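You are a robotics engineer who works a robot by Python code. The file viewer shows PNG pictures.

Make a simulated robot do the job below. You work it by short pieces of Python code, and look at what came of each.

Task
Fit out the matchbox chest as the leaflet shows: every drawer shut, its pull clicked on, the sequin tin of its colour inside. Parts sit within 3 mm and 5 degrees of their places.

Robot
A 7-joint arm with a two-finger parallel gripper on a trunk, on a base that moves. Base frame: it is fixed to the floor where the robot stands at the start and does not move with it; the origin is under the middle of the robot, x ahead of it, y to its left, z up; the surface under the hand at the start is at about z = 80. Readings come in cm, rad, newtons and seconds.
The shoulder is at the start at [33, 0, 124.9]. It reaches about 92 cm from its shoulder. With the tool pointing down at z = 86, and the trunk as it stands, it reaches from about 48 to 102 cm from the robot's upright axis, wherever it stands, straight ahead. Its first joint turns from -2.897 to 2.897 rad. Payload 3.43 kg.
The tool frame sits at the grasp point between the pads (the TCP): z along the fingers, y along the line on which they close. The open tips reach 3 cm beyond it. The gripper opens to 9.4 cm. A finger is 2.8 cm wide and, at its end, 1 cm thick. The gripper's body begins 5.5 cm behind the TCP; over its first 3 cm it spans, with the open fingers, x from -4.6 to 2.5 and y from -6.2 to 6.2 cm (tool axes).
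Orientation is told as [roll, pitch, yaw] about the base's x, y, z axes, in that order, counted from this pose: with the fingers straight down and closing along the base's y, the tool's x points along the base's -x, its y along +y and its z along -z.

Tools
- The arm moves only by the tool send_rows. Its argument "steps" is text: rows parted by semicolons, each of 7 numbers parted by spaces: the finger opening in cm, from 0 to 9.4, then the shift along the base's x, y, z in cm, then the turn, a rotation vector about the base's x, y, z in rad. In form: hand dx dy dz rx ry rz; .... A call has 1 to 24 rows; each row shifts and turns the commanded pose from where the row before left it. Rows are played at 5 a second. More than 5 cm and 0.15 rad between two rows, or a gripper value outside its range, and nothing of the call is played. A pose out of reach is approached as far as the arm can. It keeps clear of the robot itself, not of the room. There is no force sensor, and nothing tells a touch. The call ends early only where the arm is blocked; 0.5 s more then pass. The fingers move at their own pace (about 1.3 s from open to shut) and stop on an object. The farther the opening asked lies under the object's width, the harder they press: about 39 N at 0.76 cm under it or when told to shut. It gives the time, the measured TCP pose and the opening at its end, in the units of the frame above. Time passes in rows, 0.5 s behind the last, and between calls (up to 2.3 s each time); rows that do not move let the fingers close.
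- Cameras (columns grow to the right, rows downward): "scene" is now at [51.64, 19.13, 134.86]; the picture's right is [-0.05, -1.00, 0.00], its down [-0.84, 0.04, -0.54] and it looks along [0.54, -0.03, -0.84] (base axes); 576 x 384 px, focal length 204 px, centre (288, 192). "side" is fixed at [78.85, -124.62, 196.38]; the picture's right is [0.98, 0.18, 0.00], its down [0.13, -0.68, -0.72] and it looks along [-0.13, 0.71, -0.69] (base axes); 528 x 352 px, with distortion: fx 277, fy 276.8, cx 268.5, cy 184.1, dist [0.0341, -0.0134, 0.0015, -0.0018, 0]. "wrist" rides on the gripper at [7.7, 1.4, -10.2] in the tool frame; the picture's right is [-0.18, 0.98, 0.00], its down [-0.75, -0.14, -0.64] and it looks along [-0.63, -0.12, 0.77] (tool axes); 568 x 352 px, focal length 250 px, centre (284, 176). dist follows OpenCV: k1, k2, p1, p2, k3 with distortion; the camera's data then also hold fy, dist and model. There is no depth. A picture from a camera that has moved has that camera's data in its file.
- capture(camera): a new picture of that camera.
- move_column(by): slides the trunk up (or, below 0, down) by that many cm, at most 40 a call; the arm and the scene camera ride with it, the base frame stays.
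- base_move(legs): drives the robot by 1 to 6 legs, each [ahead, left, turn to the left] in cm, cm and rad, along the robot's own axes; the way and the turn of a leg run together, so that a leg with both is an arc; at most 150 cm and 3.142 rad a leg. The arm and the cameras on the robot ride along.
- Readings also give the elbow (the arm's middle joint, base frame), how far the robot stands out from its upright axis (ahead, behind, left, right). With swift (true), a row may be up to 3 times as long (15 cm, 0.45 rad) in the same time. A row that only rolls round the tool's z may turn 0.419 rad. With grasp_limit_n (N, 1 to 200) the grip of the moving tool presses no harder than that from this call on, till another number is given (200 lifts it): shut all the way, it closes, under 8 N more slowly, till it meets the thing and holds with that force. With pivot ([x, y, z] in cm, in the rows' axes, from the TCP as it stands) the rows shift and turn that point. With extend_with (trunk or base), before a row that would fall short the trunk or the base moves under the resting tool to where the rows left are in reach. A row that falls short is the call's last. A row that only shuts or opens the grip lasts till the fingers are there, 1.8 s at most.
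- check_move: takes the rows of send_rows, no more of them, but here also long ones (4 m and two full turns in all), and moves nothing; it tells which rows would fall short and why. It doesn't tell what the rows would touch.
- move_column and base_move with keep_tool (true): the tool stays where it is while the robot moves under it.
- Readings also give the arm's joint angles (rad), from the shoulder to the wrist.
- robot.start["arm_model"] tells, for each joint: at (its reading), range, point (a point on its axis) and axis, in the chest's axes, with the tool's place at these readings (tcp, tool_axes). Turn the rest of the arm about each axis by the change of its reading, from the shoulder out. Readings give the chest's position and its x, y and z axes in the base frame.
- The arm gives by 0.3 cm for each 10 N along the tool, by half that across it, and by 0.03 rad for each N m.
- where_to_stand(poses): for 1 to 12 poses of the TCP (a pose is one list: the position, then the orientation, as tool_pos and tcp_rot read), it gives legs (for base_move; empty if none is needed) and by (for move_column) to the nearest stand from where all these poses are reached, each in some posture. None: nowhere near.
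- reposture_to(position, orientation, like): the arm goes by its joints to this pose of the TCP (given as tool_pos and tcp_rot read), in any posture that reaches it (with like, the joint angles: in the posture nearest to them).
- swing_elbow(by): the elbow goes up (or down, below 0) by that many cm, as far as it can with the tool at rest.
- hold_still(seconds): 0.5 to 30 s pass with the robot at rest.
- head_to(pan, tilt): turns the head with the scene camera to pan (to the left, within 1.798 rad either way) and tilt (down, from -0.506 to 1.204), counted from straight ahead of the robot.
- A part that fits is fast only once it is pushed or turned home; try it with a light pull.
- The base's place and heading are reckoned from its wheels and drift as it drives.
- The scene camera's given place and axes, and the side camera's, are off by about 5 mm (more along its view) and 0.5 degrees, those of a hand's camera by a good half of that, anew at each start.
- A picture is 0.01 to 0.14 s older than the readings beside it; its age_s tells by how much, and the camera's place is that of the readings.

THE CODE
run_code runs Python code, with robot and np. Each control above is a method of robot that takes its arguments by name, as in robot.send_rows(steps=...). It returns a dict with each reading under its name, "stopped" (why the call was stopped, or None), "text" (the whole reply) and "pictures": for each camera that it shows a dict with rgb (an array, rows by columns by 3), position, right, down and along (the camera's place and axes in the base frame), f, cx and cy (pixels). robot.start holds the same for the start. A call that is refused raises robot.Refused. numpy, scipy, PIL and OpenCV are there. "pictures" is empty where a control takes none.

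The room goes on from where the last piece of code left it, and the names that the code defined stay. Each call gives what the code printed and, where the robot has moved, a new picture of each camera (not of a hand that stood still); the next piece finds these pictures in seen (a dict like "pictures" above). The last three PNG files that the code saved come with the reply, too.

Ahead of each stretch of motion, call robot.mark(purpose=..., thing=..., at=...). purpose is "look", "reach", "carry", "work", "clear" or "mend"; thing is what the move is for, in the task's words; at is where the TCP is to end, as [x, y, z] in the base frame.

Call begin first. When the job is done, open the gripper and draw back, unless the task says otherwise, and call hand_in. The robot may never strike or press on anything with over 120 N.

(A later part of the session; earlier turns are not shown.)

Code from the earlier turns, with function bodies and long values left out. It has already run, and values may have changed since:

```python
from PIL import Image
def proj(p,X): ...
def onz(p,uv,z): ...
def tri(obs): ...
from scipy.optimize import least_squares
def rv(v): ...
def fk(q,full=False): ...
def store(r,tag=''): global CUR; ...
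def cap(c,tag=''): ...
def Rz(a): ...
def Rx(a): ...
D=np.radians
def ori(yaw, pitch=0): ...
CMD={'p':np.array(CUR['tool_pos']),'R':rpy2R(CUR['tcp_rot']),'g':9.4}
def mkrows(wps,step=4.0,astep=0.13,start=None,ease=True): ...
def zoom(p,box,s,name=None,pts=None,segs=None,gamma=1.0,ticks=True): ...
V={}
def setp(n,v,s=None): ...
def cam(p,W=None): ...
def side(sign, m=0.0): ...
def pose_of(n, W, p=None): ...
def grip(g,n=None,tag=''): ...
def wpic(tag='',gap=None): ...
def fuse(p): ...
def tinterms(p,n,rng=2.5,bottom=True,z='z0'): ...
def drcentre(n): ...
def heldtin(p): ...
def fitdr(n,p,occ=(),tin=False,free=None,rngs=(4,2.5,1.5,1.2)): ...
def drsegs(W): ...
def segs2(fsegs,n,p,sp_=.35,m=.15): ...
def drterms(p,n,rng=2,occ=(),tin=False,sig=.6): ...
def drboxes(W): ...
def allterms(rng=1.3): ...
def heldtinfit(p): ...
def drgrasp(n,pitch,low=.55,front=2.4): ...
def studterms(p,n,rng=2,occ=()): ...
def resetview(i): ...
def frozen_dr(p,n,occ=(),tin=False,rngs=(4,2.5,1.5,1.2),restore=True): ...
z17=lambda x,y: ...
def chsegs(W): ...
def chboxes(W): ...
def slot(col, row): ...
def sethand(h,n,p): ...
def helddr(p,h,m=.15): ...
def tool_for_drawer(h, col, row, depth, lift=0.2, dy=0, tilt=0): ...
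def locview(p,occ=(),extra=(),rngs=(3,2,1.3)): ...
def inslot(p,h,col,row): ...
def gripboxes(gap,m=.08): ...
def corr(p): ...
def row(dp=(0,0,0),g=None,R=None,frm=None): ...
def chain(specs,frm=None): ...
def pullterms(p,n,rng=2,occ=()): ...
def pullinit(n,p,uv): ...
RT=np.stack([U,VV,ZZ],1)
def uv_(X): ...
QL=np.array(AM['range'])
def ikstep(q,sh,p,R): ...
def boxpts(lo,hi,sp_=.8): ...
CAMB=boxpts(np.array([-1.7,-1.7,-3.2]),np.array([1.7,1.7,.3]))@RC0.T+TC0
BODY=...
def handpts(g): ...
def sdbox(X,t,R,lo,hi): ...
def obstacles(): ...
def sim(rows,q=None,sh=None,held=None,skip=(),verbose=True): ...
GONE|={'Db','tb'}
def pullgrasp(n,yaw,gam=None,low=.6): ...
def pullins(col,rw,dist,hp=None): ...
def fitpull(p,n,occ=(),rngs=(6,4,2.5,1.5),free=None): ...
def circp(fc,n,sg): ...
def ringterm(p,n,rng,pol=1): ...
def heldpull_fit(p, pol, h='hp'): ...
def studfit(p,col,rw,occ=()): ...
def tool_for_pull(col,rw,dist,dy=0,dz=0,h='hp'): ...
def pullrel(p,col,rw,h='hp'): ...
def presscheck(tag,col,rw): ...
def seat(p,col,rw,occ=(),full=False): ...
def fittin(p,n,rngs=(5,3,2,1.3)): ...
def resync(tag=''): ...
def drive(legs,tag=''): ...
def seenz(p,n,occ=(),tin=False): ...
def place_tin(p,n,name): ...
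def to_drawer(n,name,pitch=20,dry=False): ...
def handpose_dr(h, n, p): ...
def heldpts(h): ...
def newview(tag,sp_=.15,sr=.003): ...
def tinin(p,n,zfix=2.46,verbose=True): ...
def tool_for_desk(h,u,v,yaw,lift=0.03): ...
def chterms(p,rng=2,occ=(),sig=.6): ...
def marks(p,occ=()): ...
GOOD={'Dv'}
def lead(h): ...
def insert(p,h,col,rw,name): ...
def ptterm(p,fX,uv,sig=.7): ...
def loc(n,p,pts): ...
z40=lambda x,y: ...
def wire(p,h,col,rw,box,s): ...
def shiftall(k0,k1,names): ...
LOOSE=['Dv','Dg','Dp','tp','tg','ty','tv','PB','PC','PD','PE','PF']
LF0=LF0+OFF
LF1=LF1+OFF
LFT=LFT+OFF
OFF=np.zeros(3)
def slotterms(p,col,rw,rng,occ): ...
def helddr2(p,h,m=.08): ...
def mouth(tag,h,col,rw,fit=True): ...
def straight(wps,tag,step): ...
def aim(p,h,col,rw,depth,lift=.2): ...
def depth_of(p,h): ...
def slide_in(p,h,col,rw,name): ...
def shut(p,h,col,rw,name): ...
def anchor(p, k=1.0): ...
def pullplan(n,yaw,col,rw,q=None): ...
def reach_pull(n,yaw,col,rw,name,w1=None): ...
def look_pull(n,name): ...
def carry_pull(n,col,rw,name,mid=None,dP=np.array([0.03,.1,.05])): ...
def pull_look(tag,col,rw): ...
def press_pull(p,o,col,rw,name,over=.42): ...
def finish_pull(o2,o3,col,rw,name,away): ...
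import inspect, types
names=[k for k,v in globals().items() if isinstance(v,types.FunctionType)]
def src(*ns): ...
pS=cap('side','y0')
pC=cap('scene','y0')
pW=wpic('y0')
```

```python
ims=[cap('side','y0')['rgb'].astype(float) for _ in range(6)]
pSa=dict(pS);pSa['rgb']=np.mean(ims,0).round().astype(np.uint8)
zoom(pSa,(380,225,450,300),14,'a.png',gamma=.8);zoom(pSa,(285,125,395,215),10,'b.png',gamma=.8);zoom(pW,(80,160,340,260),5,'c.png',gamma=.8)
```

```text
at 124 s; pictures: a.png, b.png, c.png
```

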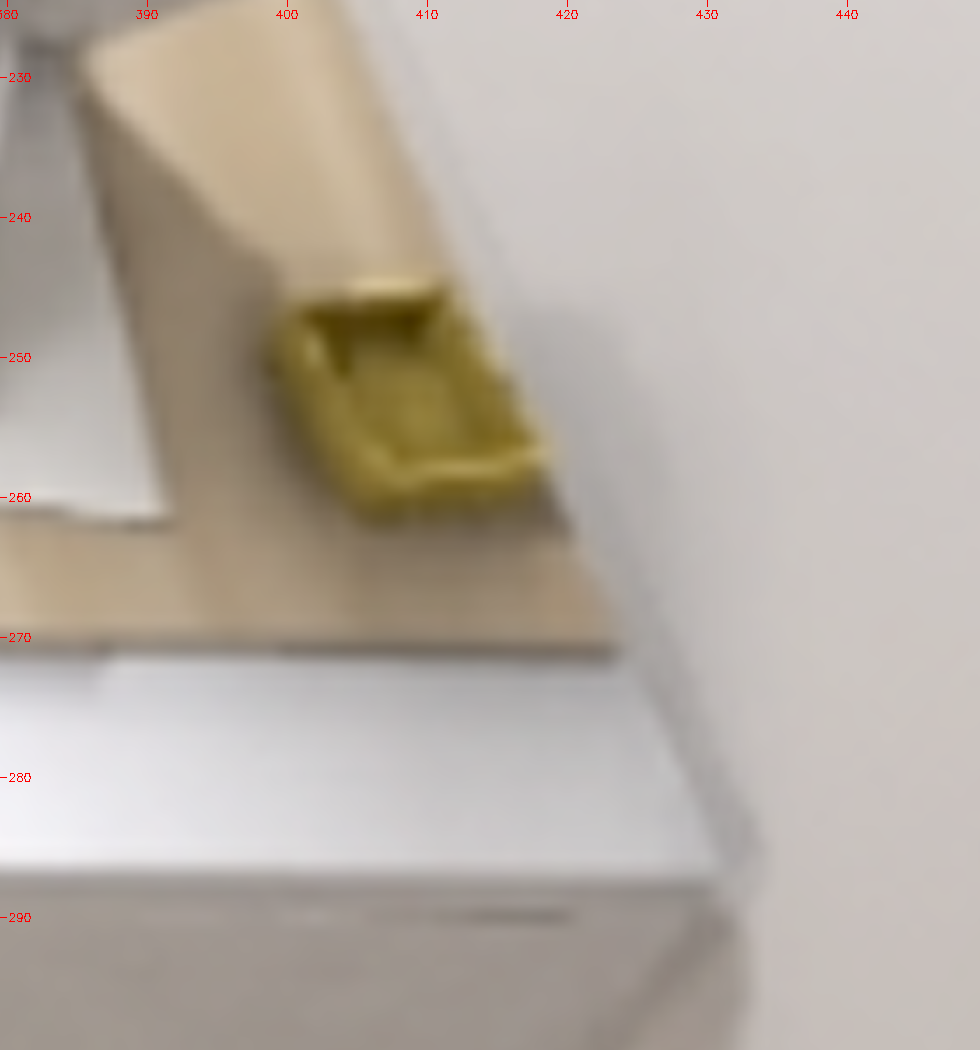

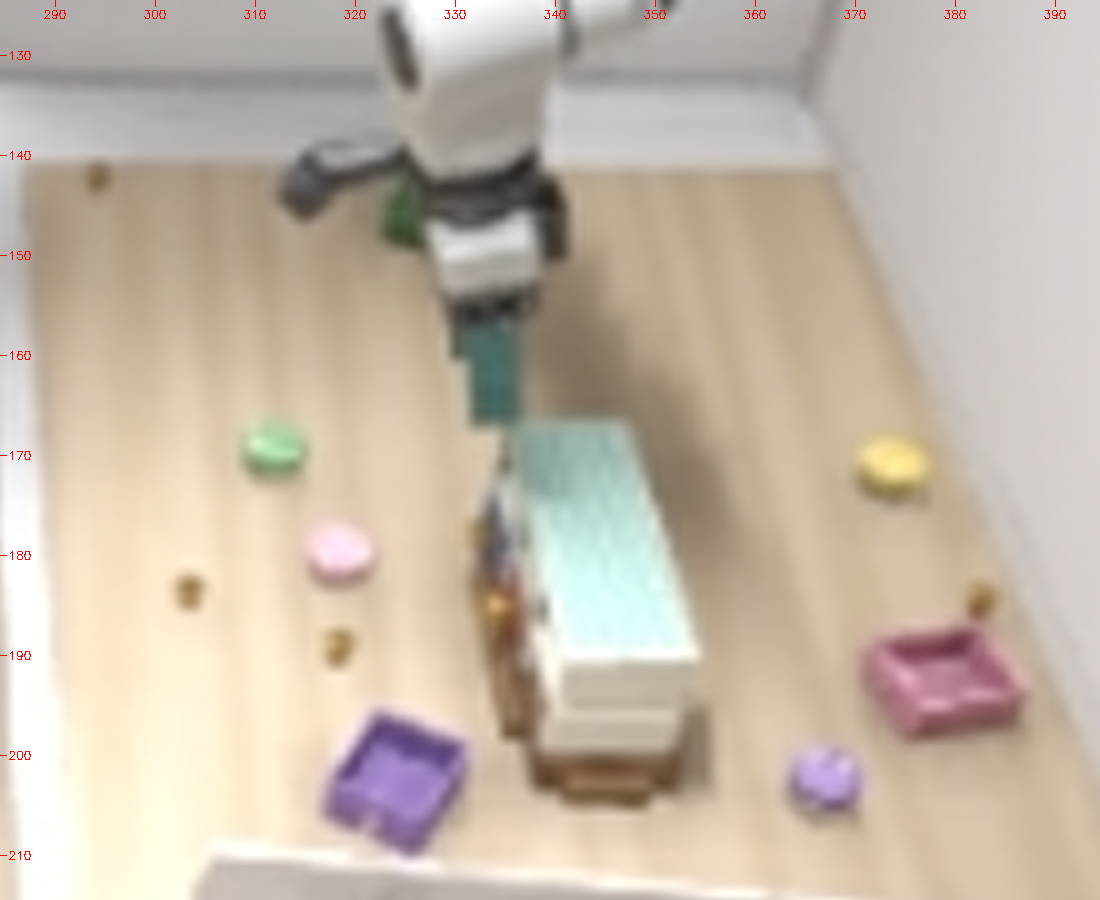

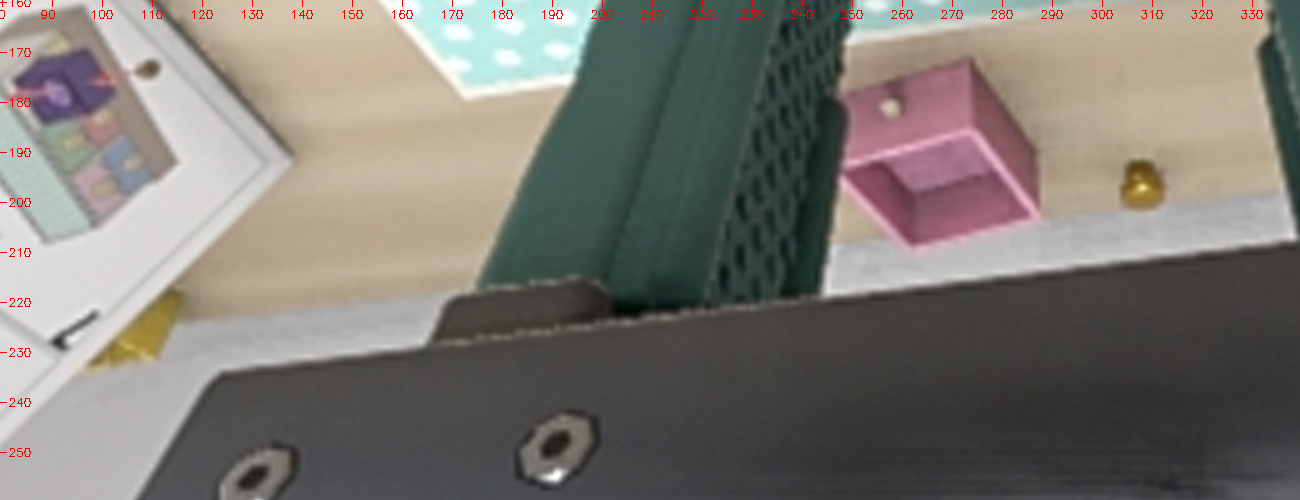

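```python
tK,RK=pose_of('K',V);z0=V['z0'];tv_,Rv_=pose_of('Dv',V);w=V['dr.W']/2
P3=[[V['tg.x'],V['tg.y'],z0+1.2],[V['tp.x'],V['tp.y'],z0+1.2],[V['PC.x'],V['PC.y'],z0+.95],[V['PD.x'],V['PD.y'],z0+.95],[V['PE.x'],V['PE.y'],z0+.95],
    tv_+Rv_@[0,w,3.1],tv_+Rv_@[0,-w,3.1],tv_+Rv_@[6.7,w,2.97],tv_+Rv_@[6.7,-w,2.97],tK+RK@[7.2,-9.7,10.39],tK+RK@[7.2,9.7,10.39],tK+RK@[0,-9.7,10.39]]
P2=[(311.9,169.4),(318.5,179.6),(303.3,183.6),(318.2,189.1),(294.2,142.2),(317.2,205.0),(326.1,208.3),(322.7,195.6),(331.2,198.6),(354.0,190.0),(347.0,166.5),(340.8,190.0)]
P3=np.array(P3,float);P2=np.array(P2)
print((proj(pS,P3)-P2).round(1))
def scam(x):
    R=rv(x[3:6]);d=dict(pSa);d['position']=pS['position']+x[:3]
    for k in('right','down','along'):d[k]=R@pS[k]
    return d
f_=lambda x:np.r_[((proj(scam(x),P3)-P2)/.5).ravel(),x[:3]/.6,x[3:6]/.009]
s=least_squares(f_,np.zeros(6),loss='soft_l1');SC=scam(s.x);print(s.x.round(4));print((proj(SC,P3)-P2).round(1))
for nm,px,z in[('Yfl',(401.0,246.3),3.1),('Yfr',(411.7,245.2),3.1),('Ybl',(407.3,258.5),2.97),('Ybr',(418.7,256.8),2.97),('ty',(373.9,171.0),1.2),('tv',(367,202.3),1.2),('PF',(382.6,184.5),.95),
   ('board back near',(423.7,270.6),0),('board back far',(368,141.5),0),('desk back near',(431,286.7),-.9),('desk back far',(365,133.5),-.9),('upstand top',(434,284.5),1),
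   ('leaf foot',(391.5,261.5),.2),('Dp fl',(371,189.5),3.1),('Dp fr',(375.3,195.3),3.1),('Dp bl',(382.3,187.2),2.97),('Dp br',(386.8,193.3),2.97)]:
    X=onz(SC,px,z0+z);print(nm,X.round(1),np.round(uv_(X),1))
print('OFF',OFF,LF0,LF1,LFT)
```

```text
[[ 1.8  1.9]
 [ 1.4  2.3]
 [ 1.6  1.4]
 [ 1.6  1.8]
 [ 2.4  1.1]
 [ 1.3 -0.8]
 [ 2.3  0.1]
 [ 0.8  1.1]
 [ 2.   2.2]
 [ 1.9  2.3]
 [ 1.9  1.8]
 [ 1.4  2.1]]
[ 0.035  0.006 -0.08  -0.004  0.003 -0.011]
[[ 0.   0.4]
 [-0.3  0.7]
 [-0.  -0. ]
 [-0.1  0.2]
 [ 0.3 -0.3]
 [-0.2 -2.4]
 [ 0.8 -1.6]
 [-0.8 -0.5]
 [ 0.4  0.4]
 [ 0.2  0.3]
 [-0.  -0. ]
 [-0.2  0.2]]
Yfl [127.2 -41.6  84. ] [118.1 -62.8  84. ]
Yfr [132.2 -40.1  84. ] [123.3 -62.1  84. ]
Ybl [128.9 -47.7  83.9] [118.8 -69.1  83.9]
Ybr [134.1 -45.9  83.9] [124.3 -68.2  83.9]
ty [120.6  13.6  82.1] [121.2  -7.3  82.1]
tv [114.4 -13.9  82.1] [110.3 -33.3  82.1]
PF [124.6   2.3  81.9] [123.1 -19.   81.9]
board back near [136.3 -50.7  80.9] [125.6 -73.3  80.9]
board back far [120.   46.7  80.9] [126.2  25.5  80.9]
desk back near [138.1 -57.5  80. ] [126.2 -80.3  80. ]
desk back far [119.  58.  80.] [127.2  36.8  80. ]
upstand top [138.6 -57.4  81.9] [126.7 -80.3  81.9]
leaf foot [122.8 -48.7  81.1] [112.6 -69.   81.1]
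Dp fl [116.8  -5.4  84. ] [114.2 -25.3  84. ]
Dp fr [118.7  -9.6  84. ] [115.3 -29.8  84. ]
Dp bl [123.3  -2.2  83.9] [121.1 -23.3  83.9]
Dp br [125.2  -6.8  83.9] [122.2 -28.2  83.9]
OFF [0. 0. 0.] [ 80.79  -31.637  80.7  ] [121.49  -28.737  80.7  ] [122.29  -43.037 106.1  ]
at 124 s; pictures: none, as the robot has not moved
```

```python
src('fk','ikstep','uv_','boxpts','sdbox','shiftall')
print(robot.start['arm_model']);print(QL)
zoom(pSa,(0,0,528,352),2.4,'a.png');zoom(pSa,(295,200,425,280),9,'b.png',gamma=.8)
print(robot.start['text'])
```

```text
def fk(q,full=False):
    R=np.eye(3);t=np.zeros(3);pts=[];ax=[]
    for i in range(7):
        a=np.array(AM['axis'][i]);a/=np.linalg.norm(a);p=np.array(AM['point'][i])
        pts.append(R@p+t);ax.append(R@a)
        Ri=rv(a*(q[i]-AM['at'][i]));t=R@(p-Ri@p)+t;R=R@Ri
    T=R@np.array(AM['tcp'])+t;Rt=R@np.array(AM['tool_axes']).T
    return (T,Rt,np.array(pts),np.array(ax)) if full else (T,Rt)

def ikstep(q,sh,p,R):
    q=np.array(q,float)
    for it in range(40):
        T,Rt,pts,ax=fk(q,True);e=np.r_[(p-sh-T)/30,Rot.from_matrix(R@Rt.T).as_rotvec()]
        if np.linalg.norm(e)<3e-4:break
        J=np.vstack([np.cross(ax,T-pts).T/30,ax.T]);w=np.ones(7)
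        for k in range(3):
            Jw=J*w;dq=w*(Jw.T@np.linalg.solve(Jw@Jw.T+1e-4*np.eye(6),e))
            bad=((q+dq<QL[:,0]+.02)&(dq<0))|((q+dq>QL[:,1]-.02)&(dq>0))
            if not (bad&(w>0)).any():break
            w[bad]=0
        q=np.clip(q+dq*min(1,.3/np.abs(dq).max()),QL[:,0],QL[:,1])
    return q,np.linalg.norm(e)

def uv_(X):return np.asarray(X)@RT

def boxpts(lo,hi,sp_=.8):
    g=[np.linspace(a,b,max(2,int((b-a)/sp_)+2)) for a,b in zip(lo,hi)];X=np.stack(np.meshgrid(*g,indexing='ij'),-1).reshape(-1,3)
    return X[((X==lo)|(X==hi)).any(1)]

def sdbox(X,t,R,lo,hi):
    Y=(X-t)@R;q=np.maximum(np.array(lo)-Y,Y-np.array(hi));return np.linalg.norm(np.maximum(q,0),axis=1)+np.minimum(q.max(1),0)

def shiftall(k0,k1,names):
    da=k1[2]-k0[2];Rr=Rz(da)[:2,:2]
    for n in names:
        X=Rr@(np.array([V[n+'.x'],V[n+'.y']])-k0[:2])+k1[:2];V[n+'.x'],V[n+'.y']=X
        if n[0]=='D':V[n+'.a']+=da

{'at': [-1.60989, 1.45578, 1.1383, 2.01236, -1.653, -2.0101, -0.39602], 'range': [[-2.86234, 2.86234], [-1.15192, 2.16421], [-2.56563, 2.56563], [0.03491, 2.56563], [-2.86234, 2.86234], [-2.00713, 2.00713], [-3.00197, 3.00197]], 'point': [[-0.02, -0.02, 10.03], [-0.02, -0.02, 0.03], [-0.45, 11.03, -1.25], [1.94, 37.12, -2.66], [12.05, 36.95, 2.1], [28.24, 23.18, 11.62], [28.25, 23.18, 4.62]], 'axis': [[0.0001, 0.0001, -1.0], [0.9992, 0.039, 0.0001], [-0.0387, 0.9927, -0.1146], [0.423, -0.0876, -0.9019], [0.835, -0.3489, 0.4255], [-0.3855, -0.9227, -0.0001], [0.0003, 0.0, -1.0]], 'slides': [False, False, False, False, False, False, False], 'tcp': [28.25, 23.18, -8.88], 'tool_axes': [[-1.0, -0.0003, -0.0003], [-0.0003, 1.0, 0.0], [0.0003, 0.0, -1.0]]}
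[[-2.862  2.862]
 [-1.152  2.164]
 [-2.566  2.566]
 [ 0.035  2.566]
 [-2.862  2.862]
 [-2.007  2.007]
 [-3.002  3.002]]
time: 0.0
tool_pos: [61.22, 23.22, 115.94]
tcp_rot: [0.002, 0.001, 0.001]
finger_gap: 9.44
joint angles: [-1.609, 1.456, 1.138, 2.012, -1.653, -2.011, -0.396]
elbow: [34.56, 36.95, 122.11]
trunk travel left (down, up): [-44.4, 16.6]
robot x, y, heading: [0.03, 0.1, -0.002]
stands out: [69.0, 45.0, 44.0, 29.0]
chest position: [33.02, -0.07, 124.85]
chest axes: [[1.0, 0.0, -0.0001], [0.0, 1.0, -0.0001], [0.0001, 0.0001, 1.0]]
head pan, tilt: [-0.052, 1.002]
at 124 s; pictures: a.png, b.png
```

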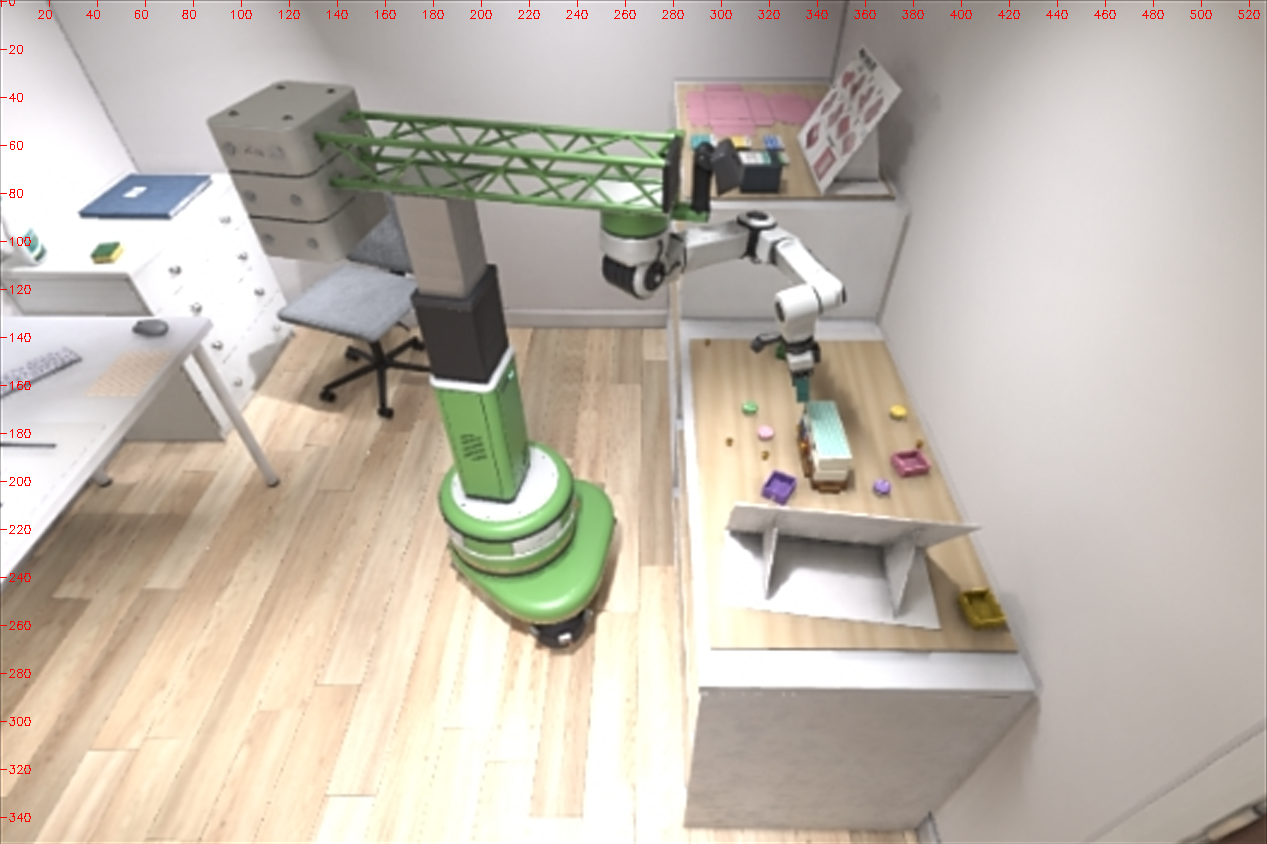

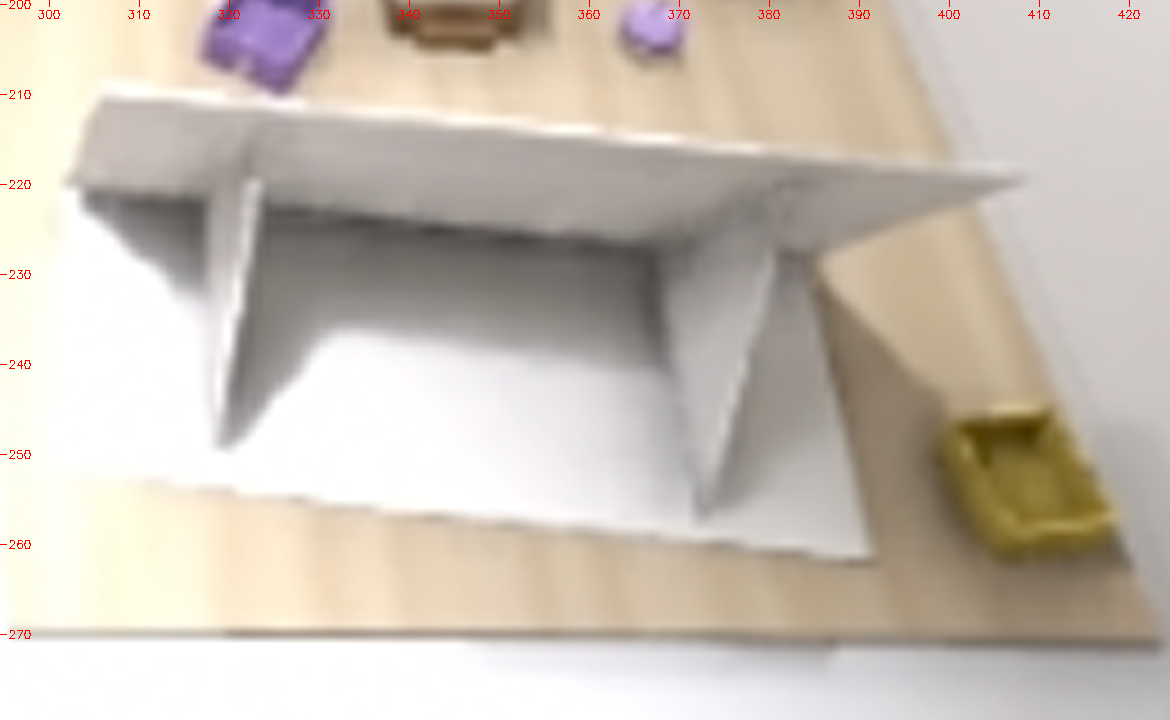

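```python
q=np.array(CUR['joint angles']);sh=np.array(CUR['chest position']);T,Rt,pts,ax=fk(q,True);pts=pts+sh;T=T+sh
w=T-20.5*Rt[:,2];print('wrist',w,pts.round(1),ax.round(2))
def ring(c,a,r,n=24):
    e=np.cross(a,[0.3,.2,1]);e/=np.linalg.norm(e);f=np.cross(a,e);t=np.linspace(0,2*np.pi,n)
    return c+r*(np.outer(np.cos(t),e)+np.outer(np.sin(t),f))
def sg(c):
    S=[]
    for X in [ring(w+5*ax[5],ax[5],4.5),ring(w-5*ax[5],ax[5],4.5),ring(w+10*ax[5],ax[5],4.5),np.array([pts[3],pts[4],w,T]),np.array([w-10*ax[5],w+10*ax[5]])]:
        a=proj(c,X);S+=[(a[i],a[i+1]) for i in range(len(a)-1)]
    return S
Image.fromarray(np.hstack([zoom(pSa,(290,75,370,170),8,gamma=1.3),zoom(pSa,(290,75,370,170),8,segs=sg(SC),gamma=1.3)])).save('a.png')
zoom(pC,(240,30,576,260),3.6,'b.png',segs=sg(pC))
X,e=tri([(SC,(408.5,219.3)),(pC,(518,81))]);print('top far',X,uv_(X),e)
X,e=tri([(SC,(384.5,228)),(cam(pW),(138.3,191.3))]);print('bot far',X,uv_(X),e)
for nm,px,z in[('top near',(305.5,209.7),25.2),('bot near',(302,220),0),('rib foot',(372.8,256.5),.2),('rib base',(367.5,227),0.2),('rib2 foot',(319,249.5),.2)]:
    X=onz(SC,px,z0+z);print(nm,X.round(1),np.round(uv_(X),1))
```

```text
wrist [ 88.392  -3.302 120.768] [[ 54.1  -0.3 134.8]
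 [ 54.1  -0.3 124.9]
 [ 60.3   8.8 123.4]
 [ 77.8  28.  120.1]
 [ 85.4  19.8 120.5]
 [ 88.4  -3.3 120.8]
 [ 89.8  -3.1 113.9]] [[ 0.    0.   -1.  ]
 [ 0.83 -0.56  0.  ]
 [ 0.56  0.82 -0.13]
 [-0.07 -0.11 -0.99]
 [ 0.39 -0.92  0.07]
 [-0.9  -0.4  -0.2 ]
 [ 0.2   0.03 -0.98]]
top far [122.633 -43.953 105.843] [113.283 -64.323 105.843] [array([-0.7,  0.4]), array([-0.2, -1.2])]
bot far [121.824 -29.793  81.203] [114.914 -50.234  81.203] [array([-0.3,  0.2]), array([0.5, 0.8])]
top near [ 80.9 -46.  106.1] [ 71.8 -59.2 106.1]
bot near [ 80.2 -31.5  80.9] [ 73.6 -44.8  80.9]
rib foot [114.6 -47.5  81.1] [104.7 -66.5  81.1]
rib base [113.6 -30.4  81.1] [106.7 -49.4  81.1]
rib2 foot [ 89.7 -48.1  81.1] [ 80.1 -62.8  81.1]
at 124 s; pictures: a.png, b.png
```

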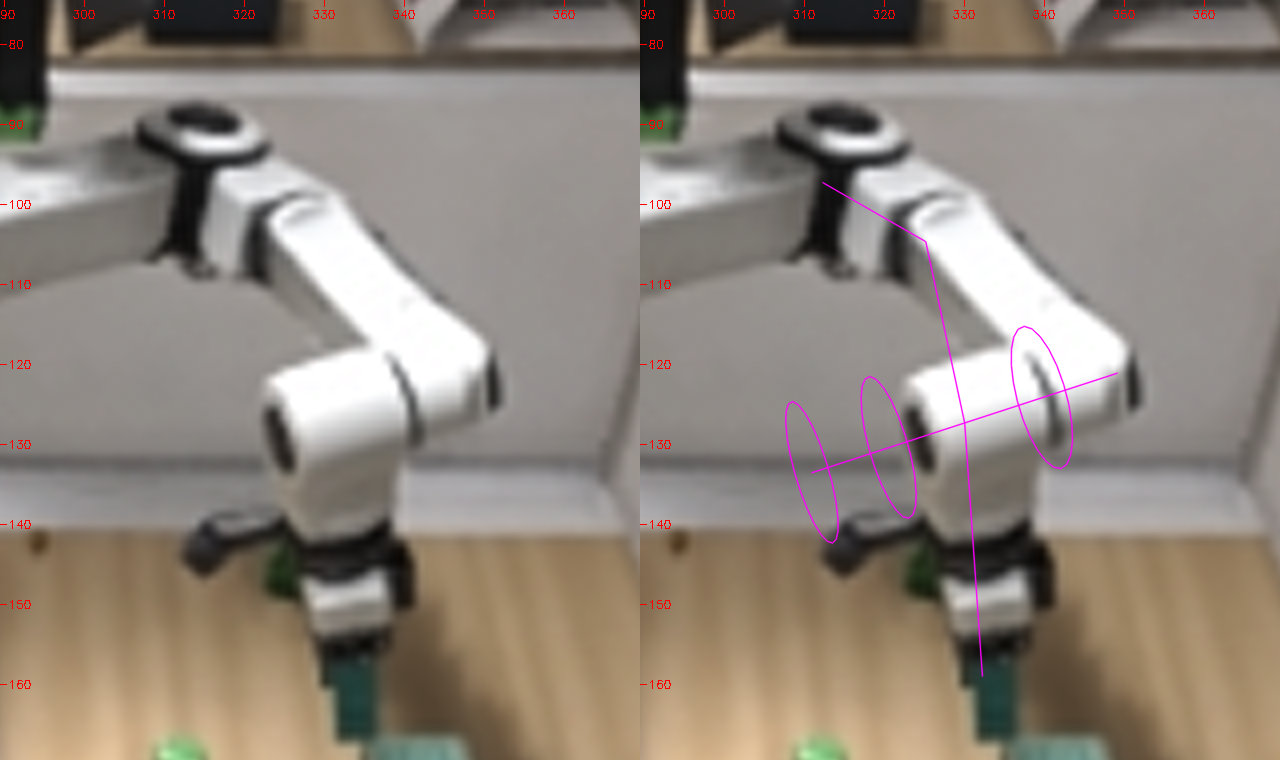

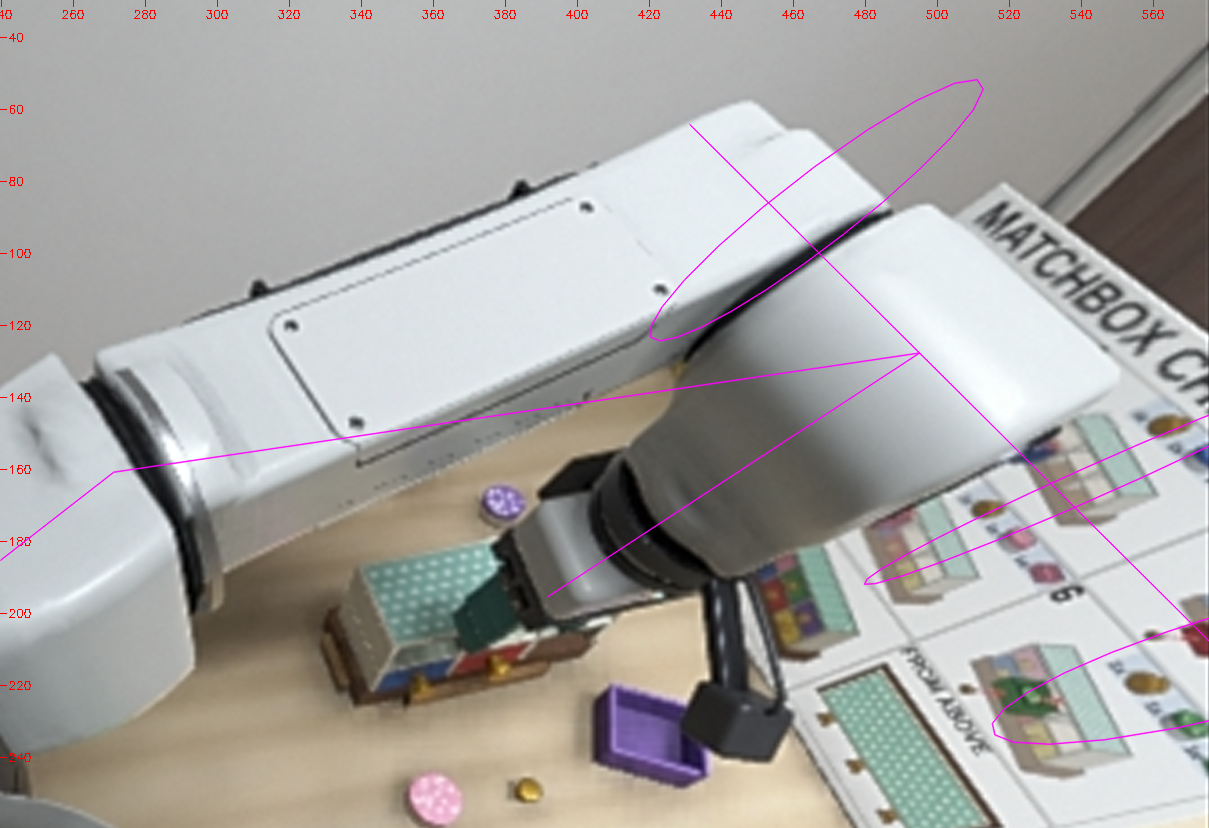

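```python
X=(RT@[120.7,-62.3,0]);setp('Dy.x',X[0]);setp('Dy.y',X[1]);setp('Dy.a',D(-72.3));LOOSE.append('Dy')
for n,xy in[('ty',(120.6,13.6)),('tv',(114.4,-13.9)),('PF',(124.5,2.4))]:V[n+'.x'],V[n+'.y']=xy
LF0=np.array([80.3,-31.6,80.9]);LF1=np.array([121.8,-29.8,80.9]);LFT=np.array([122.6,-44.0,106.0])
_obs0=obstacles
def obstacles():
    O=_obs0();e1=(LF1-LF0)/np.linalg.norm(LF1-LF0);Rl=np.stack([e1,np.cross([0,0,1],e1),[0,0,1]],1);L=np.linalg.norm(LF1-LF0)
    O['foot']=(LF1,Rl,[-L,-19,0],[0,0,.4])
    for j,x in enumerate((-8.2,-L+8.2)):
        for k,(a,b,h) in enumerate([(-17.5,-14,6),(-14,-11,12),(-11,-7,17)]):O['rib%d%d'%(j,k)]=(LF1,Rl,[x-.6,a,0],[x+.6,b,h])
    O['upstand']=(OFF,RT,[125.6,-81,0],[127,40,V['z0']+2.2])
    return O
def disc(c,a,r,n=14):
    e=np.cross(a,[0.31,.23,.9]);e/=np.linalg.norm(e);f=np.cross(a,e);t=np.arange(n)*2*np.pi/n
    return c+r*(np.outer(np.cos(t),e)+np.outer(np.sin(t),f))
BRK=boxpts(np.array([3.,-.6,-15.]),np.array([9.5,3.,-11.]))
def sim(rows,q=None,sh=None,held=None,skip=(),verbose=True,head=None,ret=False,lim=4):
    q=np.array(CUR['joint angles'] if q is None else q);sh=np.array(CUR['chest position'] if sh is None else sh);O={k:v for k,v in obstacles().items() if k not in skip}
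    if head is None:head=np.arctan2(CUR['chest axes'][0][1],CUR['chest axes'][0][0])*HS
    Rb=Rz(head);best={};worst=0;Q=[];lin=lambda a,b,n=10:a+np.linspace(0,1,n)[:,None]*(b-a)
    for i,r in enumerate(rows):
        q,e=ikstep(q,np.zeros(3),Rb.T@(r['p']-sh),Rb.T@r['R']);worst=max(worst,e);Q.append(q);T,Rt,pts,ax=fk(q,True);pts=pts@Rb.T+sh;ax=ax@Rb.T
        w=r['p']-20.5*r['R'][:,2]
        parts={'fingers':(r['p']+handpts(max(r['g'],r.get('gap',0)))@r['R'].T,0),'body':(r['p']+BODY@r['R'].T,0),'cam':(r['p']+np.vstack([CAMB,BRK])@r['R'].T,0),
               'wrist':(lin(r['p']-13.5*r['R'][:,2],w),4.4),'housing':(np.vstack([disc(w+s*ax[5],ax[5],3.7) for s in(4.2,0,-4,-8,-11.3)]),0),
               'fore':(np.vstack([lin(pts[4],w-7*ax[5],14),lin(pts[3],pts[4])]),4.5),'upper':(lin(pts[2],pts[3],14),6.5)}
        if held is not None:parts['held']=(r['p']+held@r['R'].T,0)
        for pn,(X,rad) in parts.items():
            for on,o in O.items():
                d=sdbox(X,*o).min()-rad
                if d<best.get((pn,on),(99,))[0]:best[(pn,on)]=(d,i)
    Q=np.array(Q)
    if verbose:
        print('ik err %.4f'%worst,'q end',q.round(2),'min margin',np.minimum(Q-QL[:,0],QL[:,1]-Q).min(0).round(2),'elbow',pts[3].round(0))
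        print('  ',', '.join('%s/%s %.1f@%d'%(*k,*v) for k,v in sorted(best.items(),key=lambda kv:kv[1][0])[:10] if v[0]<lim),'| rows',len(rows))
    return (q,best,worst,Q) if ret else q
HS=0
print(CUR['chest axes'],CUR['robot x, y, heading'],CUR['chest position'])
def pinch(n,lean,tilt,x=3.3,low=.95,side=-1):
    t,Rd=pose_of(n,V);a=D(lean);R=Rd@Rx(D(tilt))@ori(0,-lean)
    tip=t+Rd@[x,side*(V['dr.W']-V['dr.t'])/2,low+1.4*abs(np.sin(a))]
    return tip-3*R[:,2],R
G,RG=pinch('Dy',25,8);print(uv_(G),uv_(G-20.5*RG[:,2]),RG.T@RT)
def stand(u,v,hd):
    b=RT@[u,v,0];return np.array([b[0]+33*np.cos(D(hd)),b[1]+33*np.sin(D(hd)),124.85]),D(hd)
print('now',uv_([21.14,.09,0]))
for (u,v,hd) in[(34,-40,0),(34,-50,0),(32,-60,0),(34,-30,-20),(34,-45,-10),(30,-70,0)]:
    sh,head=stand(u,v,hd)
    for lean,tilt in[(15,8),(30,8)]:
        G,RG=pinch('Dy',lean,tilt);st=dict(p=sh+Rz(head)@(CMD['p']-CUR['chest position'])+[0,0,12],R=Rz(head)@CMD['R'],g=5)
        rows=mkrows([(G+RT@[-3,-3,29],RG,2.5),(G+RT@[-1,-1,10],RG,2.5),(G,RG,2.5)],4,start=st)
        print((u,v,hd),lean,tilt,end=' ');sim(rows,sh=sh,head=head,skip=['Dy','desk'],lim=6)
```

```text
[[1.0, -0.0028, -0.0002], [0.0028, 1.0, -0.0001], [0.0002, 0.0001, 1.0]] [21.14, 0.09, -0.009] [54.08, -0.29, 124.82]
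[118.234 -67.25   85.14 ] [116.853 -76.185 103.538] [[-0.182  0.89   0.419]
 [ 0.981  0.135  0.139]
 [ 0.067  0.436 -0.897]]
now [20.843 -3.535  0.   ]
(34, -40, 0) 15 8 ik err 0.0000 q end [-0.31  1.34  1.78  1.14 -1.22 -1.48  0.33] min margin [1.96 0.42 0.78 0.5  1.29 0.14 1.75] elbow [109. -26. 116.]
   housing/wall -1.8@20, fore/wall -0.7@20, cam/leaflet 0.6@19, fore/leaflet 0.7@20, body/wall 2.3@20, wrist/leaflet 2.5@17, fingers/leaflet 2.7@14, body/leaflet 3.0@16, fingers/foot 3.1@20, housing/leaflet 4.4@19 | rows 21
(34, -40, 0) 30 8 ik err 0.0000 q end [-0.09  1.4   1.95  0.87 -1.35 -1.6   0.36] min margin [1.97 0.33 0.61 0.51 1.26 0.03 1.74] elbow [110. -34. 117.]
   housing/wall -2.8@21, fore/wall -1.7@21, fore/leaflet -0.3@21, cam/leaflet 1.7@18, body/wall 1.8@21, fingers/leaflet 2.8@15, fingers/foot 3.4@21, wrist/wall 4.0@21, fingers/upstand 4.4@21, fingers/wall 4.6@21 | rows 22
(34, -50, 0) 15 8 ik err 0.0000 q end [-0.57  1.35  1.81  1.33 -1.16 -1.48  0.39] min margin [1.94 0.42 0.76 0.5  1.29 0.15 1.77] elbow [107. -27. 116.]
   housing/wall -1.7@20, fore/wall -0.5@20, fore/leaflet 0.3@20, cam/leaflet 0.6@19, body/wall 2.3@20, wrist/leaflet 2.5@17, fingers/leaflet 2.7@14, body/leaflet 3.0@16, fingers/foot 3.1@20, housing/leaflet 4.5@19 | rows 21
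(34, -50, 0) 30 8 ik err 0.0000 q end [-0.37  1.4   1.93  1.15 -1.23 -1.61  0.35] min margin [1.94 0.34 0.64 0.5  1.26 0.02 1.76] elbow [110. -34. 117.]
   housing/wall -2.8@21, fore/wall -1.7@21, fore/leaflet -0.3@21, cam/leaflet 1.7@18, body/wall 1.8@21, fingers/leaflet 2.8@15, fingers/foot 3.4@21, wrist/wall 4.0@21, fingers/upstand 4.4@21, fingers/wall 4.6@21 | rows 22
(32, -60, 0) 15 8 ik err 0.0000 q end [-0.77  1.34  1.8   1.35 -1.12 -1.44  0.57] min margin [1.91 0.42 0.77 0.49 1.3  0.18 1.79] elbow [103. -31. 116.]
   fore/leaflet -1.0@20, housing/wall -0.9@20, fore/wall 0.2@20, cam/leaflet 0.6@19, body/wall 2.3@20, fingers/leaflet 2.4@14, wrist/leaflet 2.5@17, body/leaflet 3.0@16, fingers/foot 3.1@20, housing/leaflet 3.9@20 | rows 21
(32, -60, 0) 30 8 ik err 0.0000 q end [-0.59  1.39  1.9   1.22 -1.12 -1.59  0.48] min margin [1.92 0.36 0.67 0.5  1.27 0.04 1.78] elbow [107. -36. 117.]
   housing/wall -2.4@21, fore/wall -1.2@21, fore/leaflet -1.0@21, cam/leaflet 1.7@18, body/wall 1.8@21, fingers/leaflet 2.6@15, fingers/foot 3.4@21, wrist/wall 4.0@21, fingers/upstand 4.4@21, fingers/wall 4.6@21 | rows 22
(34, -30, -20) 15 8 ik err 0.0000 q end [-0.62  1.34  1.75  0.96 -1.23 -1.45  0.47] min margin [1.92 0.42 0.81 0.53 1.31 0.15 1.81] elbow [105. -29. 116.]
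   housing/wall -1.4@18, fore/leaflet -0.3@18, fore/wall -0.2@18, cam/leaflet 0.6@17, body/wall 2.3@18, wrist/leaflet 2.5@15, fingers/leaflet 2.7@12, body/leaflet 2.9@14, fingers/foot 3.1@18, housing/leaflet 4.4@18 | rows 19
(34, -30, -20) 30 8 ik err 0.0001 q end [-0.39  1.37  1.9   0.66 -1.3  -1.58  0.52] min margin [1.92 0.36 0.67 0.54 1.27 0.03 1.81] elbow [106. -37. 116.]
   housing/wall -2.2@18, fore/wall -1.0@18, fore/leaflet -1.0@18, cam/leaflet 1.7@15, body/wall 1.8@18, fingers/leaflet 2.6@12, fingers/foot 3.4@18, wrist/wall 4.0@18, fingers/upstand 4.4@18, fingers/wall 4.6@18 | rows 19
(34, -45, -10) 15 8 ik err 0.0000 q end [-0.74  1.34  1.79  1.27 -1.16 -1.47  0.44] min margin [1.91 0.43 0.77 0.5  1.29 0.15 1.79] elbow [106. -28. 116.]
   housing/wall -1.5@19, fore/wall -0.4@19, fore/leaflet -0.1@19, cam/leaflet 0.6@18, body/wall 2.3@19, wrist/leaflet 2.5@16, fingers/leaflet 2.5@13, body/leaflet 2.9@15, fingers/foot 3.1@19, housing/leaflet 4.5@19 | rows 20
(34, -45, -10) 30 8 ik err 0.0000 q end [-0.54  1.4   1.92  1.09 -1.22 -1.6   0.4 ] min margin [1.92 0.34 0.64 0.51 1.26 0.03 1.78] elbow [109. -35. 117.]
   housing/wall -2.7@20, fore/wall -1.5@20, fore/leaflet -0.6@20, cam/leaflet 1.7@17, body/wall 1.8@20, fingers/leaflet 2.7@14, fingers/foot 3.4@20, wrist/wall 4.0@20, fingers/upstand 4.4@20, fingers/wall 4.6@20 | rows 21
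(30, -70, 0) 15 8 ik err 0.0000 q end [-0.93  1.34  1.77  1.27 -1.1  -1.39  0.79] min margin [1.84 0.43 0.79 0.49 1.31 0.22 1.81] elbow [ 99. -37. 115.]
   fore/leaflet -2.4@20, housing/wall 0.4@20, cam/leaflet 0.6@19, fore/wall 1.4@20, body/wall 2.3@20, fingers/leaflet 2.3@14, wrist/leaflet 2.5@17, body/leaflet 3.0@16, housing/leaflet 3.1@19, fingers/foot 3.1@20 | rows 21
(30, -70, 0) 30 8 ik err 0.0000 q end [-0.76  1.39  1.89  1.19 -1.06 -1.52  0.66] min margin [1.89 0.35 0.68 0.5  1.29 0.11 1.8 ] elbow [103. -41. 117.]
   housing/wall -1.4@21, fore/leaflet -0.4@21, fore/wall -0.4@21, cam/leaflet 1.7@18, body/wall 1.8@21, fingers/leaflet 2.5@15, fingers/foot 3.4@21, wrist/wall 4.0@21, fingers/upstand 4.4@21, upper/leaflet 4.6@21 | rows 22
at 124 s; pictures: none, as the robot has not moved
```

```python
import itertools,time
t0=time.time();res=[]
for (u,v,hd),(lean,tilt) in itertools.product([(30,-75,0),(30,-85,0),(30,-95,0),(34,-60,-25),(34,-70,-20),(34,-50,-35),(36,-60,-40),(34,-75,-25),(34,-85,-10)],[(35,5),(45,0),(45,6),(55,0)]):
    sh,head=stand(u,v,hd);G,RG=pinch('Dy',lean,tilt);st=dict(p=sh+Rz(head)@(CMD['p']-CUR['chest position'])+[0,0,12],R=Rz(head)@CMD['R'],g=5)
    rows=mkrows([(G+RT@[-3,-9,18],RG,2.5),(G+RT@[-.5,-1,6],RG,2.5),(G,RG,2.5)],8,.3,start=st)
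    q,best,worst,Q=sim(rows[::2]+rows[-1:],sh=sh,head=head,skip=['Dy','desk','Dg','Dp','Dv','chest','plinth','cabinet','tp','tg','ty','tv','PC','PD','PE','PF','pull10','pull00'],verbose=False,ret=True)
    b=sorted(best.items(),key=lambda kv:kv[1][0])[:4]
    print((u,v,hd),lean,tilt,'ik%.3f'%worst,q.round(1),'m',np.minimum(Q-QL[:,0],QL[:,1]-Q).min().round(2),', '.join('%s/%s %.1f'%(*k,x[0]) for k,x in b))
print(time.time()-t0)
```

```text
(30, -75, 0) 35 5 ik0.000 [-0.8  1.4  2.   1.1 -1.1 -1.5  0.8] m 0.14 housing/wall -2.4, fore/wall -1.4, fore/leaflet 1.2, body/wall 1.4
(30, -75, 0) 45 0 ik0.000 [-0.6  1.4  2.   0.9 -1.1 -1.6  0.8] m 0.04 housing/wall -4.5, fore/wall -3.5, body/wall 0.4, wrist/wall 0.9
(30, -75, 0) 45 6 ik0.000 [-0.7  1.4  2.   1.  -1.1 -1.6  0.7] m 0.06 housing/wall -3.2, fore/wall -2.1, body/wall 1.1, wrist/wall 2.6
(30, -75, 0) 55 0 ik0.000 [-0.5  1.4  2.2  0.8 -1.2 -1.6  0.8] m 0.07 housing/wall -5.2, fore/wall -4.1, body/wall 0.2, wrist/wall 0.5
(30, -85, 0) 35 5 ik0.000 [-0.9  1.4  1.9  1.1 -1.  -1.4  0.9] m 0.16 housing/wall -1.2, fore/wall -0.4, body/wall 1.4, fore/leaflet 2.8
(30, -85, 0) 45 0 ik0.000 [-0.8  1.4  2.   0.9 -1.  -1.5  1. ] m 0.07 housing/wall -3.5, fore/wall -2.7, body/wall 0.4, wrist/wall 0.9
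(30, -85, 0) 45 6 ik0.000 [-0.8  1.4  2.   1.  -1.  -1.5  0.8] m 0.1 housing/wall -2.2, fore/wall -1.3, body/wall 1.1, wrist/wall 2.6
(30, -85, 0) 55 0 ik0.000 [-0.7  1.4  2.1  0.8 -1.  -1.6  0.9] m 0.04 housing/wall -4.4, fore/wall -3.5, body/wall 0.2, wrist/wall 0.5
(30, -95, 0) 35 5 ik0.000 [-1.   1.4  1.9  0.9 -1.  -1.3  1.1] m 0.2 housing/wall 0.9, fore/wall 1.0, body/wall 1.4, wrist/wall 3.0
(30, -95, 0) 45 0 ik0.000 [-0.9  1.4  2.   0.8 -1.  -1.4  1.1] m 0.11 housing/wall -1.8, fore/wall -1.5, body/wall 0.4, wrist/wall 0.9
(30, -95, 0) 45 6 ik0.000 [-0.9  1.4  2.   0.9 -0.9 -1.4  1. ] m 0.14 housing/wall -0.8, fore/wall -0.2, body/wall 1.1, wrist/wall 2.6
(30, -95, 0) 55 0 ik0.000 [-0.8  1.4  2.1  0.7 -0.9 -1.5  1.1] m 0.06 housing/wall -3.1, fore/wall -2.4, body/wall 0.2, wrist/wall 0.5
(34, -60, -25) 35 5 ik0.000 [-1.1  1.4  1.9  1.  -1.1 -1.5  0.8] m 0.13 housing/wall -2.3, fore/wall -1.3, fore/leaflet 1.2, body/wall 1.4
(34, -60, -25) 45 0 ik0.000 [-1.   1.4  2.   0.8 -1.1 -1.6  0.8] m 0.04 housing/wall -4.2, fore/wall -3.3, body/wall 0.4, wrist/wall 0.9
(34, -60, -25) 45 6 ik0.000 [-1.   1.4  2.   0.9 -1.1 -1.6  0.7] m 0.06 housing/wall -3.0, fore/wall -1.9, body/wall 1.1, wrist/wall 2.6
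(34, -60, -25) 55 0 ik0.000 [-0.8  1.4  2.2  0.7 -1.2 -1.6  0.8] m 0.05 housing/wall -4.9, fore/wall -3.8, body/wall 0.2, wrist/wall 0.5
(34, -70, -20) 35 5 ik0.000 [-1.2  1.4  1.9  1.1 -1.  -1.5  0.8] m 0.14 housing/wall -1.8, fore/wall -0.9, body/wall 1.4, fore/leaflet 2.0
(34, -70, -20) 45 0 ik0.000 [-1.1  1.4  2.   0.9 -1.  -1.6  0.9] m 0.06 housing/wall -3.9, fore/wall -3.0, body/wall 0.4, wrist/wall 0.9
(34, -70, -20) 45 6 ik0.000 [-1.1  1.4  2.   1.  -1.  -1.6  0.8] m 0.08 housing/wall -2.7, fore/wall -1.7, body/wall 1.1, wrist/wall 2.6
(34, -70, -20) 55 0 ik0.000 [-0.9  1.4  2.2  0.8 -1.1 -1.6  0.8] m 0.06 housing/wall -4.9, fore/wall -3.8, body/wall 0.2, wrist/wall 0.5
(34, -50, -35) 35 5 ik0.000 [-1.1  1.4  1.9  0.8 -1.1 -1.5  0.8] m 0.13 housing/wall -1.8, fore/wall -0.9, body/wall 1.4, fore/leaflet 1.5
(34, -50, -35) 45 0 ik0.000 [-0.9  1.3  2.   0.4 -1.2 -1.6  1. ] m 0.06 housing/wall -3.4, fore/wall -2.5, body/wall 0.4, wrist/wall 0.9
(34, -50, -35) 45 6 ik0.000 [-1.   1.4  2.   0.6 -1.1 -1.6  0.8] m 0.06 housing/wall -2.3, fore/wall -1.3, body/wall 1.1, wrist/wall 2.6
(34, -50, -35) 55 0 ik0.000 [-0.7  1.2  0.9  0.2  0.  -1.7  1.1] m 0.06 housing/wall -3.5, fore/wall -2.6, body/wall 0.2, wrist/wall 0.5
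(36, -60, -40) 35 5 ik0.000 [-1.4  1.4  1.9  0.8 -1.  -1.4  1. ] m 0.13 housing/wall -0.5, fore/wall 0.1, body/wall 1.4, wrist/wall 3.0
(36, -60, -40) 45 0 ik0.000 [-1.2  1.3  1.9  0.5 -1.  -1.5  1.1] m 0.05 housing/wall -2.5, fore/wall -1.8, body/wall 0.4, wrist/wall 0.9
(36, -60, -40) 45 6 ik0.000 [-1.3  1.4  2.   0.7 -1.  -1.5  0.9] m 0.07 housing/wall -1.4, fore/wall -0.7, body/wall 1.1, wrist/wall 2.6
(36, -60, -40) 55 0 ik0.000 [-1.   1.3  2.1  0.3 -1.1 -1.5  1.1] m 0.04 housing/wall -3.1, fore/wall -2.4, body/wall 0.2, wrist/wall 0.5
(34, -75, -25) 35 5 ik0.000 [-1.4  1.4  1.9  0.9 -1.  -1.4  1. ] m 0.15 housing/wall -0.2, fore/wall 0.3, body/wall 1.4, wrist/wall 3.0
(34, -75, -25) 45 0 ik0.000 [-1.2  1.4  2.   0.8 -1.  -1.5  1.1] m 0.07 housing/wall -2.6, fore/wall -2.0, body/wall 0.4, wrist/wall 0.9
(34, -75, -25) 45 6 ik0.000 [-1.3  1.4  2.   0.9 -0.9 -1.5  0.9] m 0.1 housing/wall -1.5, fore/wall -0.7, body/wall 1.1, wrist/wall 2.6
(34, -75, -25) 55 0 ik0.000 [-1.1  1.4  2.1  0.7 -1.  -1.5  1. ] m 0.06 housing/wall -3.6, fore/wall -2.8, body/wall 0.2, wrist/wall 0.5
(34, -85, -10) 35 5 ik0.000 [-1.2  1.4  1.9  1.1 -1.  -1.4  1. ] m 0.17 housing/wall -0.7, fore/wall -0.1, body/wall 1.4, wrist/wall 3.0
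(34, -85, -10) 45 0 ik0.000 [-1.1  1.4  2.   1.  -1.  -1.5  1. ] m 0.08 housing/wall -3.3, fore/wall -2.5, body/wall 0.4, wrist/wall 0.9
(34, -85, -10) 45 6 ik0.000 [-1.1  1.4  2.   1.1 -0.9 -1.5  0.8] m 0.11 housing/wall -2.0, fore/wall -1.1, body/wall 1.1, wrist/wall 2.6
(34, -85, -10) 55 0 ik0.000 [-1.   1.4  2.2  0.9 -1.  -1.5  0.9] m 0.07 housing/wall -4.4, fore/wall -3.5, body/wall 0.2, wrist/wall 0.5
3.13704252243042
at 124 s; pictures: none, as the robot has not moved
```

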